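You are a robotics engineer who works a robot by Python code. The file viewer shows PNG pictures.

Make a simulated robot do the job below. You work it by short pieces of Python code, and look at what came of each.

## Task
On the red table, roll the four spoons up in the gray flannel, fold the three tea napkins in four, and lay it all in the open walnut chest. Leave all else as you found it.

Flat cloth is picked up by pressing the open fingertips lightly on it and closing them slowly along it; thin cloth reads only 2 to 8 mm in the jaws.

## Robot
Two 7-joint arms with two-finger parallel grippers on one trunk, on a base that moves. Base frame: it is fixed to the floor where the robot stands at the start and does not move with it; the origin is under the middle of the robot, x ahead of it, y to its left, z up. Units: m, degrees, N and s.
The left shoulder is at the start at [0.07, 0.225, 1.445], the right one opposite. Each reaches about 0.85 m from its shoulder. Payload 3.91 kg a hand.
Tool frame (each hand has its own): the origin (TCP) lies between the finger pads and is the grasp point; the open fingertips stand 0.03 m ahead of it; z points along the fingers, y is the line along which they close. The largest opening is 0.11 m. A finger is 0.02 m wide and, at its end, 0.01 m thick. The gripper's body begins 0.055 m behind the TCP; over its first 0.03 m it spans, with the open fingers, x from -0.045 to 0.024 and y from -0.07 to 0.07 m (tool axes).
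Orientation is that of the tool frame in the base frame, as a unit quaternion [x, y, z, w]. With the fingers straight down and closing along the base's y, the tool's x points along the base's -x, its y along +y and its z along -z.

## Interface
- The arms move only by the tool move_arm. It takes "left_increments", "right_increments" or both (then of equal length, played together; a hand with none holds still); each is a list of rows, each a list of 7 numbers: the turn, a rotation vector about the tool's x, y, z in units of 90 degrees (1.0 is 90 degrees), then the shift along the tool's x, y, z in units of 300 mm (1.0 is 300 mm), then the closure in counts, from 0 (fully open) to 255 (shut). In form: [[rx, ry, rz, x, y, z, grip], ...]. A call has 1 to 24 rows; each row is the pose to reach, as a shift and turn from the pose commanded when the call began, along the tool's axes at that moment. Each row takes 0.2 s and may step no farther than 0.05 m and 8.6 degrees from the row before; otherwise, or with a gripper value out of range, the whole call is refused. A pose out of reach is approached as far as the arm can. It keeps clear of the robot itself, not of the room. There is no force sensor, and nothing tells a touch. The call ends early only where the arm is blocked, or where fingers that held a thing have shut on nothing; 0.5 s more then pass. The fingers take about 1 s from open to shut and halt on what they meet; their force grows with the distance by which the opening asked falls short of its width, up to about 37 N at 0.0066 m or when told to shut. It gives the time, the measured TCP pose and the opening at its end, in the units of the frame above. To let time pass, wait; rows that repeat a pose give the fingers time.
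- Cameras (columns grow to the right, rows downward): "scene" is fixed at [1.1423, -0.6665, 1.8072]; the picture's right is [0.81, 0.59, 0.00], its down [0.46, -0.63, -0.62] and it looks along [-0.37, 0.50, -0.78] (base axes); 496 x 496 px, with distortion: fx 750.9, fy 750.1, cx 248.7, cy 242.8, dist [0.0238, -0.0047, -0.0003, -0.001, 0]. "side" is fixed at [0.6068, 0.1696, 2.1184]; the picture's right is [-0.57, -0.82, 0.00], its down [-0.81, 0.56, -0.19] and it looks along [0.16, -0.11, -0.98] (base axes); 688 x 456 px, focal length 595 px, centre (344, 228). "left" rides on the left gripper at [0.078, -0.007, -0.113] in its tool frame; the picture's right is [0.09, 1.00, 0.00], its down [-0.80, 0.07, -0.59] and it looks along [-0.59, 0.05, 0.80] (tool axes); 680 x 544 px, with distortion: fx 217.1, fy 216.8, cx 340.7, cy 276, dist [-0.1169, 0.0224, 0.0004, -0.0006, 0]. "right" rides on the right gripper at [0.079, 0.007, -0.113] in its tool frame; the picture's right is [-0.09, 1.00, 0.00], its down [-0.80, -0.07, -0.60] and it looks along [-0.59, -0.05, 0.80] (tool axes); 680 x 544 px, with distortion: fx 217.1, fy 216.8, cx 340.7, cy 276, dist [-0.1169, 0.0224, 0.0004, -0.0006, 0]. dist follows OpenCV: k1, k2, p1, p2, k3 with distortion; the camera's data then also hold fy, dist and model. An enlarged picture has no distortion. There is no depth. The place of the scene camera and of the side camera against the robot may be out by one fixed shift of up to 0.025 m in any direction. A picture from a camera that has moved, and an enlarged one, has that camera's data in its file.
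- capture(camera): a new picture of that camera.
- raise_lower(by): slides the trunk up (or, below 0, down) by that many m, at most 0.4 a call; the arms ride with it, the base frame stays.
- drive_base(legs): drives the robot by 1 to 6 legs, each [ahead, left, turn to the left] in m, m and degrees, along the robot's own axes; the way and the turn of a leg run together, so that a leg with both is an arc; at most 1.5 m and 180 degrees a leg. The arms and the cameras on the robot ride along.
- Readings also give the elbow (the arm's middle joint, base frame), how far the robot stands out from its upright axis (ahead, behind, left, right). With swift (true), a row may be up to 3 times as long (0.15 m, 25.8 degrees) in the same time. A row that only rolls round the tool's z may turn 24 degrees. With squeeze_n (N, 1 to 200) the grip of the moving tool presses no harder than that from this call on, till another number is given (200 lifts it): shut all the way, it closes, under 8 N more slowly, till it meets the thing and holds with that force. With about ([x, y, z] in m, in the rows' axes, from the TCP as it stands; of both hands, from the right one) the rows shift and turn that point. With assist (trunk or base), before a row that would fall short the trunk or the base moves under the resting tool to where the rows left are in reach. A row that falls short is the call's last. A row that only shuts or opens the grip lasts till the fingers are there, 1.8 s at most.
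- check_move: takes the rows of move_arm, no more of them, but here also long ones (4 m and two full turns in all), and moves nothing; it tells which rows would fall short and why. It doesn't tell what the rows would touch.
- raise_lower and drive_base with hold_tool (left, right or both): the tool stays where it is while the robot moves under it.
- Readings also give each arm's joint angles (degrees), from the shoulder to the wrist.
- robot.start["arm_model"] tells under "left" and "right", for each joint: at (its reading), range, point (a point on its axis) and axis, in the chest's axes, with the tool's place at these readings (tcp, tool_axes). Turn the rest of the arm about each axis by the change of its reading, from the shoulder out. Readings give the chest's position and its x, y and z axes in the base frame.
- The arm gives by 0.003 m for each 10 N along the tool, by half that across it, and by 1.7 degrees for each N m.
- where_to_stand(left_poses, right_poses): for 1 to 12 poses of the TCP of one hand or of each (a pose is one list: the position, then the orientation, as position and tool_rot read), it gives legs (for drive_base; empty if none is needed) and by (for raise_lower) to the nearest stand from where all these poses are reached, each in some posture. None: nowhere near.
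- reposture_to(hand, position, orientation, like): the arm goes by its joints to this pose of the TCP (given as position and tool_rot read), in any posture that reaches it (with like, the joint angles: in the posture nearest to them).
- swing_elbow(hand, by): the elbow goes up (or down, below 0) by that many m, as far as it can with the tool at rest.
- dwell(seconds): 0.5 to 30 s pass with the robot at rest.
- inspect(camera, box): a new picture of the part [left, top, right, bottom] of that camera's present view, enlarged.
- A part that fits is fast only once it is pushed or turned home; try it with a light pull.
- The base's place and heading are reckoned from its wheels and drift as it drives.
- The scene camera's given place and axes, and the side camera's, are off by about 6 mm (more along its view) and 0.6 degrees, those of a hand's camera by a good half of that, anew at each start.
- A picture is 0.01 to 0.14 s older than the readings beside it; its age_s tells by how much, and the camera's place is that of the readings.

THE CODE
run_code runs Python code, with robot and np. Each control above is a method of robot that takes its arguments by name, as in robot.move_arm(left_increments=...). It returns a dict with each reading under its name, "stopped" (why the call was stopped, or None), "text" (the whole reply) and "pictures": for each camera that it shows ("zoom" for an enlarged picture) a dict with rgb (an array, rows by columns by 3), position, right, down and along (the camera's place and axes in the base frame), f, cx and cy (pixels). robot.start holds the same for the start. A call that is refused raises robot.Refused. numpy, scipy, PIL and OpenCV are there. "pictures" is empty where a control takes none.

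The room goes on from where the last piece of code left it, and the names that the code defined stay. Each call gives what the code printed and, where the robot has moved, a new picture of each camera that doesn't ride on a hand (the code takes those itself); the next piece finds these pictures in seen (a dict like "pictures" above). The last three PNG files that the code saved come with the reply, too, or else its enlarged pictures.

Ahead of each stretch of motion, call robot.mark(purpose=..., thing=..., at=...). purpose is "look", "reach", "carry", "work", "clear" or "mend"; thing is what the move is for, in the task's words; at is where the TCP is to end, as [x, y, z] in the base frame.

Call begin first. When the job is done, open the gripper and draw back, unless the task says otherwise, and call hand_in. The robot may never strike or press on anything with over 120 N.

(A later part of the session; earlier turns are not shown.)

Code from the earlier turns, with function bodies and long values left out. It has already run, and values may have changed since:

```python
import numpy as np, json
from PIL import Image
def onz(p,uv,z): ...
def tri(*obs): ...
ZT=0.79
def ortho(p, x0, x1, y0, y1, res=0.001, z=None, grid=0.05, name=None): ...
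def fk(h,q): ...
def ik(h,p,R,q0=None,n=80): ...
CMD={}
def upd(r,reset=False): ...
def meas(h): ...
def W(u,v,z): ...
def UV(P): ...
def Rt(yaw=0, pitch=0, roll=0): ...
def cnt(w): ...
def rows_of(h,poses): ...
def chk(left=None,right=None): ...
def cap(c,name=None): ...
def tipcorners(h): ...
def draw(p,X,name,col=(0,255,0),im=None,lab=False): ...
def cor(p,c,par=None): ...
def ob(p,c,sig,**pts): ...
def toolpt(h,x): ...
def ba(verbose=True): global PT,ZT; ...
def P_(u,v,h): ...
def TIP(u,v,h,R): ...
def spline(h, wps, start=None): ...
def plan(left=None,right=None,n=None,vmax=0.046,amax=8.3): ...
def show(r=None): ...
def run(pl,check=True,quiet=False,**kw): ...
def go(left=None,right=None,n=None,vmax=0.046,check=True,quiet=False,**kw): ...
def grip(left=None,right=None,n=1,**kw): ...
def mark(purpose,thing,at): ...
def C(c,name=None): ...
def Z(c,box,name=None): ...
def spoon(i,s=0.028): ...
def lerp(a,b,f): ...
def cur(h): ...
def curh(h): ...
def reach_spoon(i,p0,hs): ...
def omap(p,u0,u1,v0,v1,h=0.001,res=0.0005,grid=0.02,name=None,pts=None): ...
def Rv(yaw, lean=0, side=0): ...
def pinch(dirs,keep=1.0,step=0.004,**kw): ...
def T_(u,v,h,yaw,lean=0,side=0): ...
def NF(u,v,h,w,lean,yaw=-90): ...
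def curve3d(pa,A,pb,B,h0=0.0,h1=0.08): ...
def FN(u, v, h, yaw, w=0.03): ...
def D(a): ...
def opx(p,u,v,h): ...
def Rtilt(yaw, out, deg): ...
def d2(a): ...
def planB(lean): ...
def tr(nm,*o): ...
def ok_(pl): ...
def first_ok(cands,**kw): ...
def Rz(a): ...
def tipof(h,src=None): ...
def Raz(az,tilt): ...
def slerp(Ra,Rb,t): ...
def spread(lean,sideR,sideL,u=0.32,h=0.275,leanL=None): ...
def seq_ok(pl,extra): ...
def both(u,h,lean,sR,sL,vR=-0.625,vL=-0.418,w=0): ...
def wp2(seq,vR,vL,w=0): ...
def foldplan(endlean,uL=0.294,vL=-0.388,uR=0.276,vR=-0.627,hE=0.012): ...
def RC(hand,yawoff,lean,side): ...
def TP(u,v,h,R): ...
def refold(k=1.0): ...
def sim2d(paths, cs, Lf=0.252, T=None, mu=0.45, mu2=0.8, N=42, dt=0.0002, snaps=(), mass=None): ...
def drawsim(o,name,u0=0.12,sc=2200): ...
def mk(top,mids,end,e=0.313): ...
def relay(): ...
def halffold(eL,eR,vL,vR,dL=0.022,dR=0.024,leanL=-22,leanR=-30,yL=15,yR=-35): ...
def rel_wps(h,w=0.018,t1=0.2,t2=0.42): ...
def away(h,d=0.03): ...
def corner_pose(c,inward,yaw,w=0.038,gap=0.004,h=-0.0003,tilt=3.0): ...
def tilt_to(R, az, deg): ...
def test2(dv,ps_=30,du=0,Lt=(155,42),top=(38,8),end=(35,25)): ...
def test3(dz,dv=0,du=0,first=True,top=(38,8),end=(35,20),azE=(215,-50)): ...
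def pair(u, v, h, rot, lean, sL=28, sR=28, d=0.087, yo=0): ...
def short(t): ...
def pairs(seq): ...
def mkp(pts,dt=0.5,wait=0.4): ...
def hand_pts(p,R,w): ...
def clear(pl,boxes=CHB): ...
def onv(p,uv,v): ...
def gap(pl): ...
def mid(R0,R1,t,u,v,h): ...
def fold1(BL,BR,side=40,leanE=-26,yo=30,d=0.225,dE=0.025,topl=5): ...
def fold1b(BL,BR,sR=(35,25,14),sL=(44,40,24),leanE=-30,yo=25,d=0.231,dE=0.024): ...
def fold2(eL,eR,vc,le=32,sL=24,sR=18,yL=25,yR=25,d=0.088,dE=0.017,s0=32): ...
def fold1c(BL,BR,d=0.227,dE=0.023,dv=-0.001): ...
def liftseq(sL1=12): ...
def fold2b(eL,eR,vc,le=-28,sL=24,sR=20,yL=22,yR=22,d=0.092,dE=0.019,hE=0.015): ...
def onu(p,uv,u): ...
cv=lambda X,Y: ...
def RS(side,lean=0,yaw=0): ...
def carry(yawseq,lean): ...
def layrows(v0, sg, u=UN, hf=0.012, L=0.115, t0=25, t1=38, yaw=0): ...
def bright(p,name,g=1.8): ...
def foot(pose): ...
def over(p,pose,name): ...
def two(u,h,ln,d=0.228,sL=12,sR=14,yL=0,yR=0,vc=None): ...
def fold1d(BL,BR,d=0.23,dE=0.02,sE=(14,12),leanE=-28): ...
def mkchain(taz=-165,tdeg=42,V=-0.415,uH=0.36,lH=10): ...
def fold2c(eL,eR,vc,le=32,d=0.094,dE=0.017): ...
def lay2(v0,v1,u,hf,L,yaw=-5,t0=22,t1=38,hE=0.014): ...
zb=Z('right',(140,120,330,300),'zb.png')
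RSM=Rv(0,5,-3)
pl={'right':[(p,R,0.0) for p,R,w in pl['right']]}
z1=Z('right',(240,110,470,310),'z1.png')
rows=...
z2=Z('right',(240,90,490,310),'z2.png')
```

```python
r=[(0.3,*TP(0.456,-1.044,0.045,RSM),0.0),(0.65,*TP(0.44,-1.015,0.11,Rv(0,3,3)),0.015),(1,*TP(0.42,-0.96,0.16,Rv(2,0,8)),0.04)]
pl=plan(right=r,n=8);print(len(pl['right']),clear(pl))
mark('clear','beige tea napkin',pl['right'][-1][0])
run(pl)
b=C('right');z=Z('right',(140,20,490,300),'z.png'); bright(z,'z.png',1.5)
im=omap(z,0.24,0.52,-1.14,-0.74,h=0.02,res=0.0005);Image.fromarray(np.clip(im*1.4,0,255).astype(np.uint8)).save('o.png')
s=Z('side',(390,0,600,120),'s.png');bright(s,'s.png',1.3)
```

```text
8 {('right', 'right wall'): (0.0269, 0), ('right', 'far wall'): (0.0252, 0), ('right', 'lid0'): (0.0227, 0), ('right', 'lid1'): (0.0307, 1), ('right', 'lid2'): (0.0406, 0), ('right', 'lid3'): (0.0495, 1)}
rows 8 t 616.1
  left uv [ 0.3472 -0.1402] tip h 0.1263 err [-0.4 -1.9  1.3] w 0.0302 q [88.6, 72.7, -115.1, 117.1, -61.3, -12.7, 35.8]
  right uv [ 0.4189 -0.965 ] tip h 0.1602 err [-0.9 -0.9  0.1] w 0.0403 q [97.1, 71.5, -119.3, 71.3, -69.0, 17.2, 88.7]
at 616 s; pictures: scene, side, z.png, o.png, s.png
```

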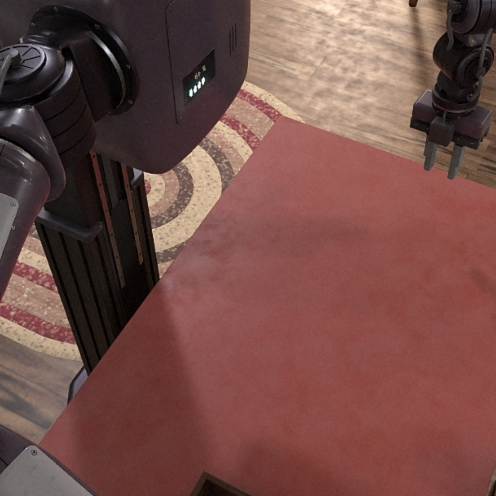

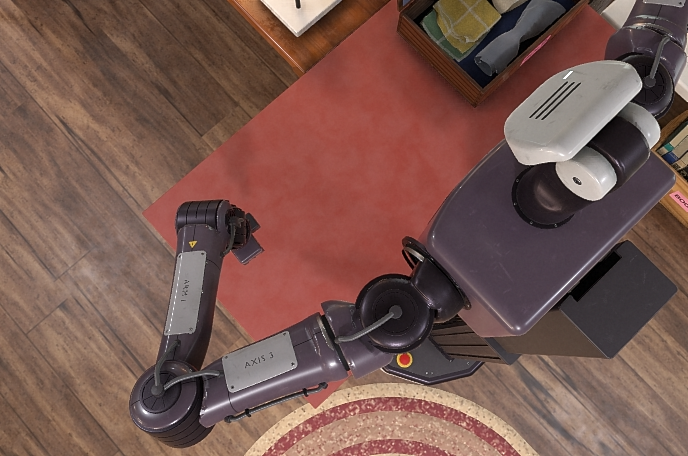

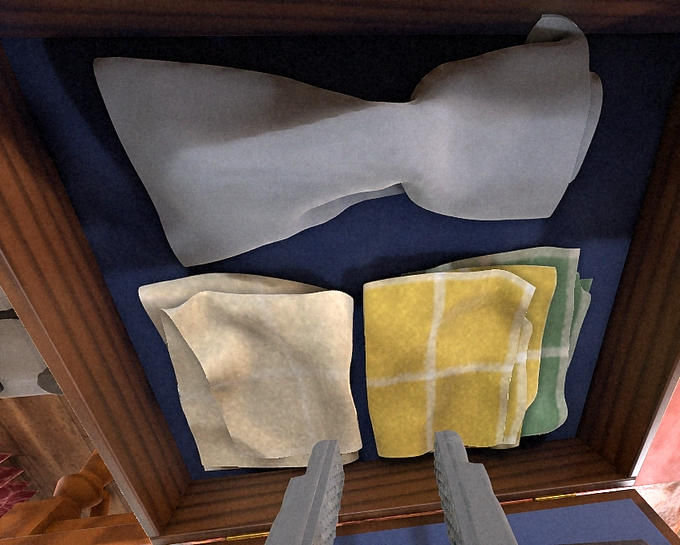

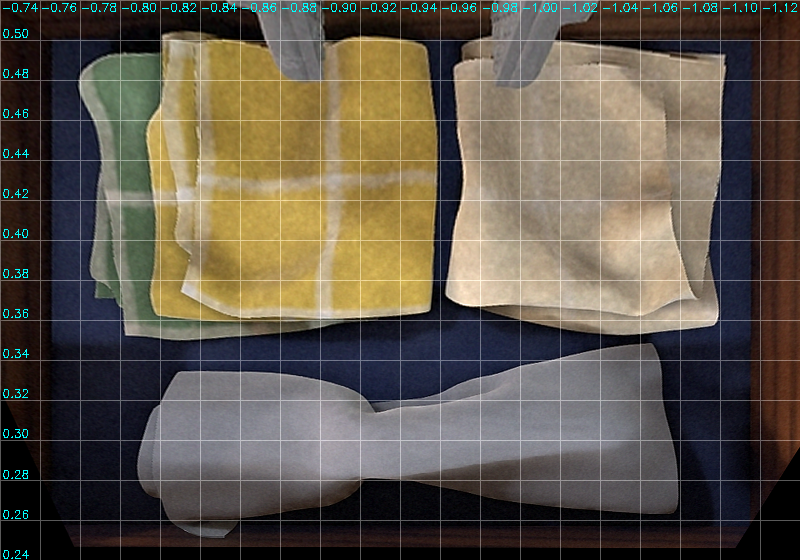

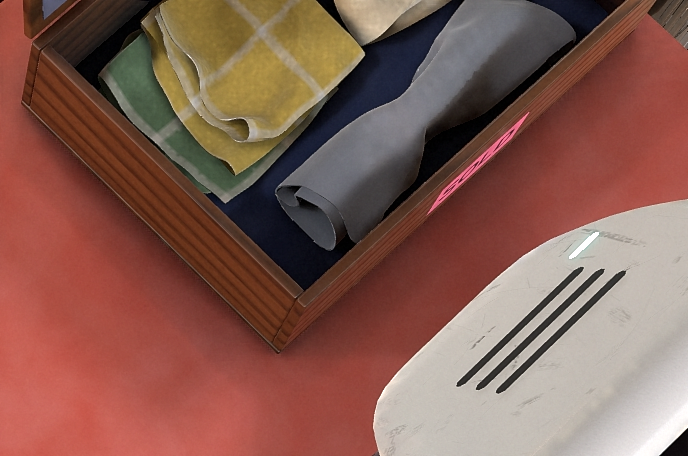

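```python
r=[(0.5,*TP(0.385,-0.82,0.195,Rv(14,0,5)),0.07),(1,*TP(0.37,-0.63,0.20,Rv(30,0,0)),0.09)]
l=[(1,*CMD['left'],0.09)]
pl=plan(left=l,right=r,n=10);print(len(pl['right']),clear(pl),ok_(pl))
mark('clear','walnut chest',pl['right'][-1][0])
run(pl)
s=Z('side',(380,0,620,130),'s.png');bright(s,'s.png',1.3); b=C('right','b.png')
```

```text
11 {} OK
rows 11 t 619.9
  left uv [ 0.3474 -0.1392] tip h 0.1259 err [-0.4 -0.9  0.9] w 0.0902 q [89.8, 72.5, -116.5, 117.2, -60.9, -12.6, 36.0]
  right uv [ 0.3696 -0.6309] tip h 0.1997 err [-0.3 -0.9 -0.3] w 0.0912 q [100.9, 48.2, -113.6, 118.3, -72.8, -0.9, 128.1]
at 620 s; pictures: scene, side, s.png, b.png
```

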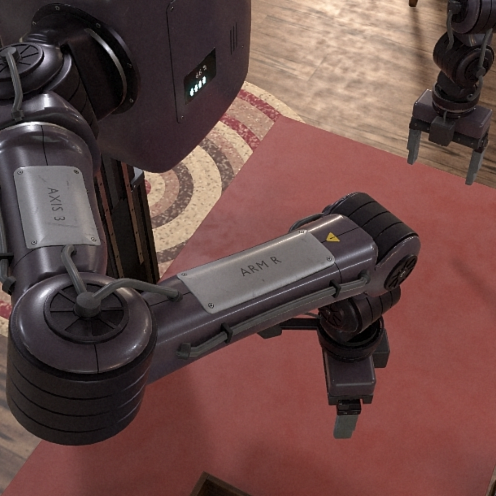

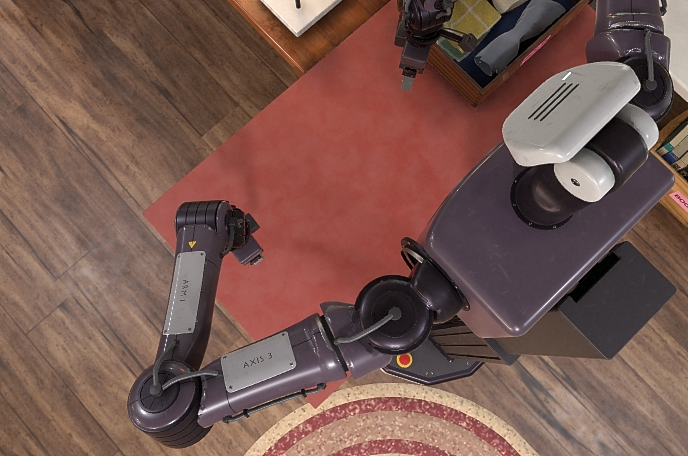

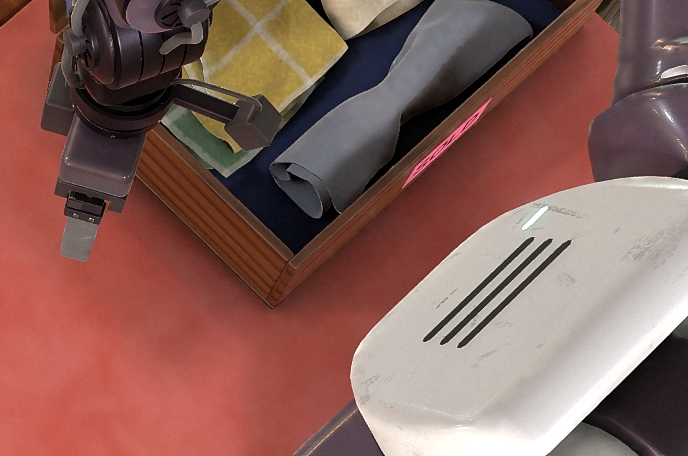

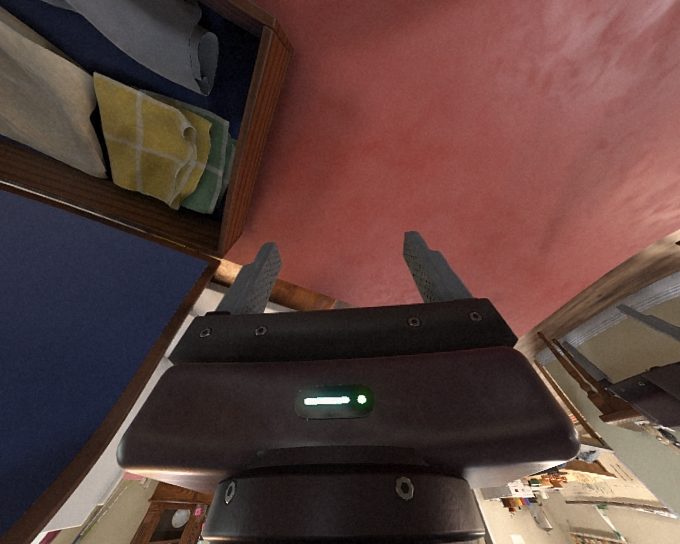

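Request:
hand_in()

```text
Handed in.
```

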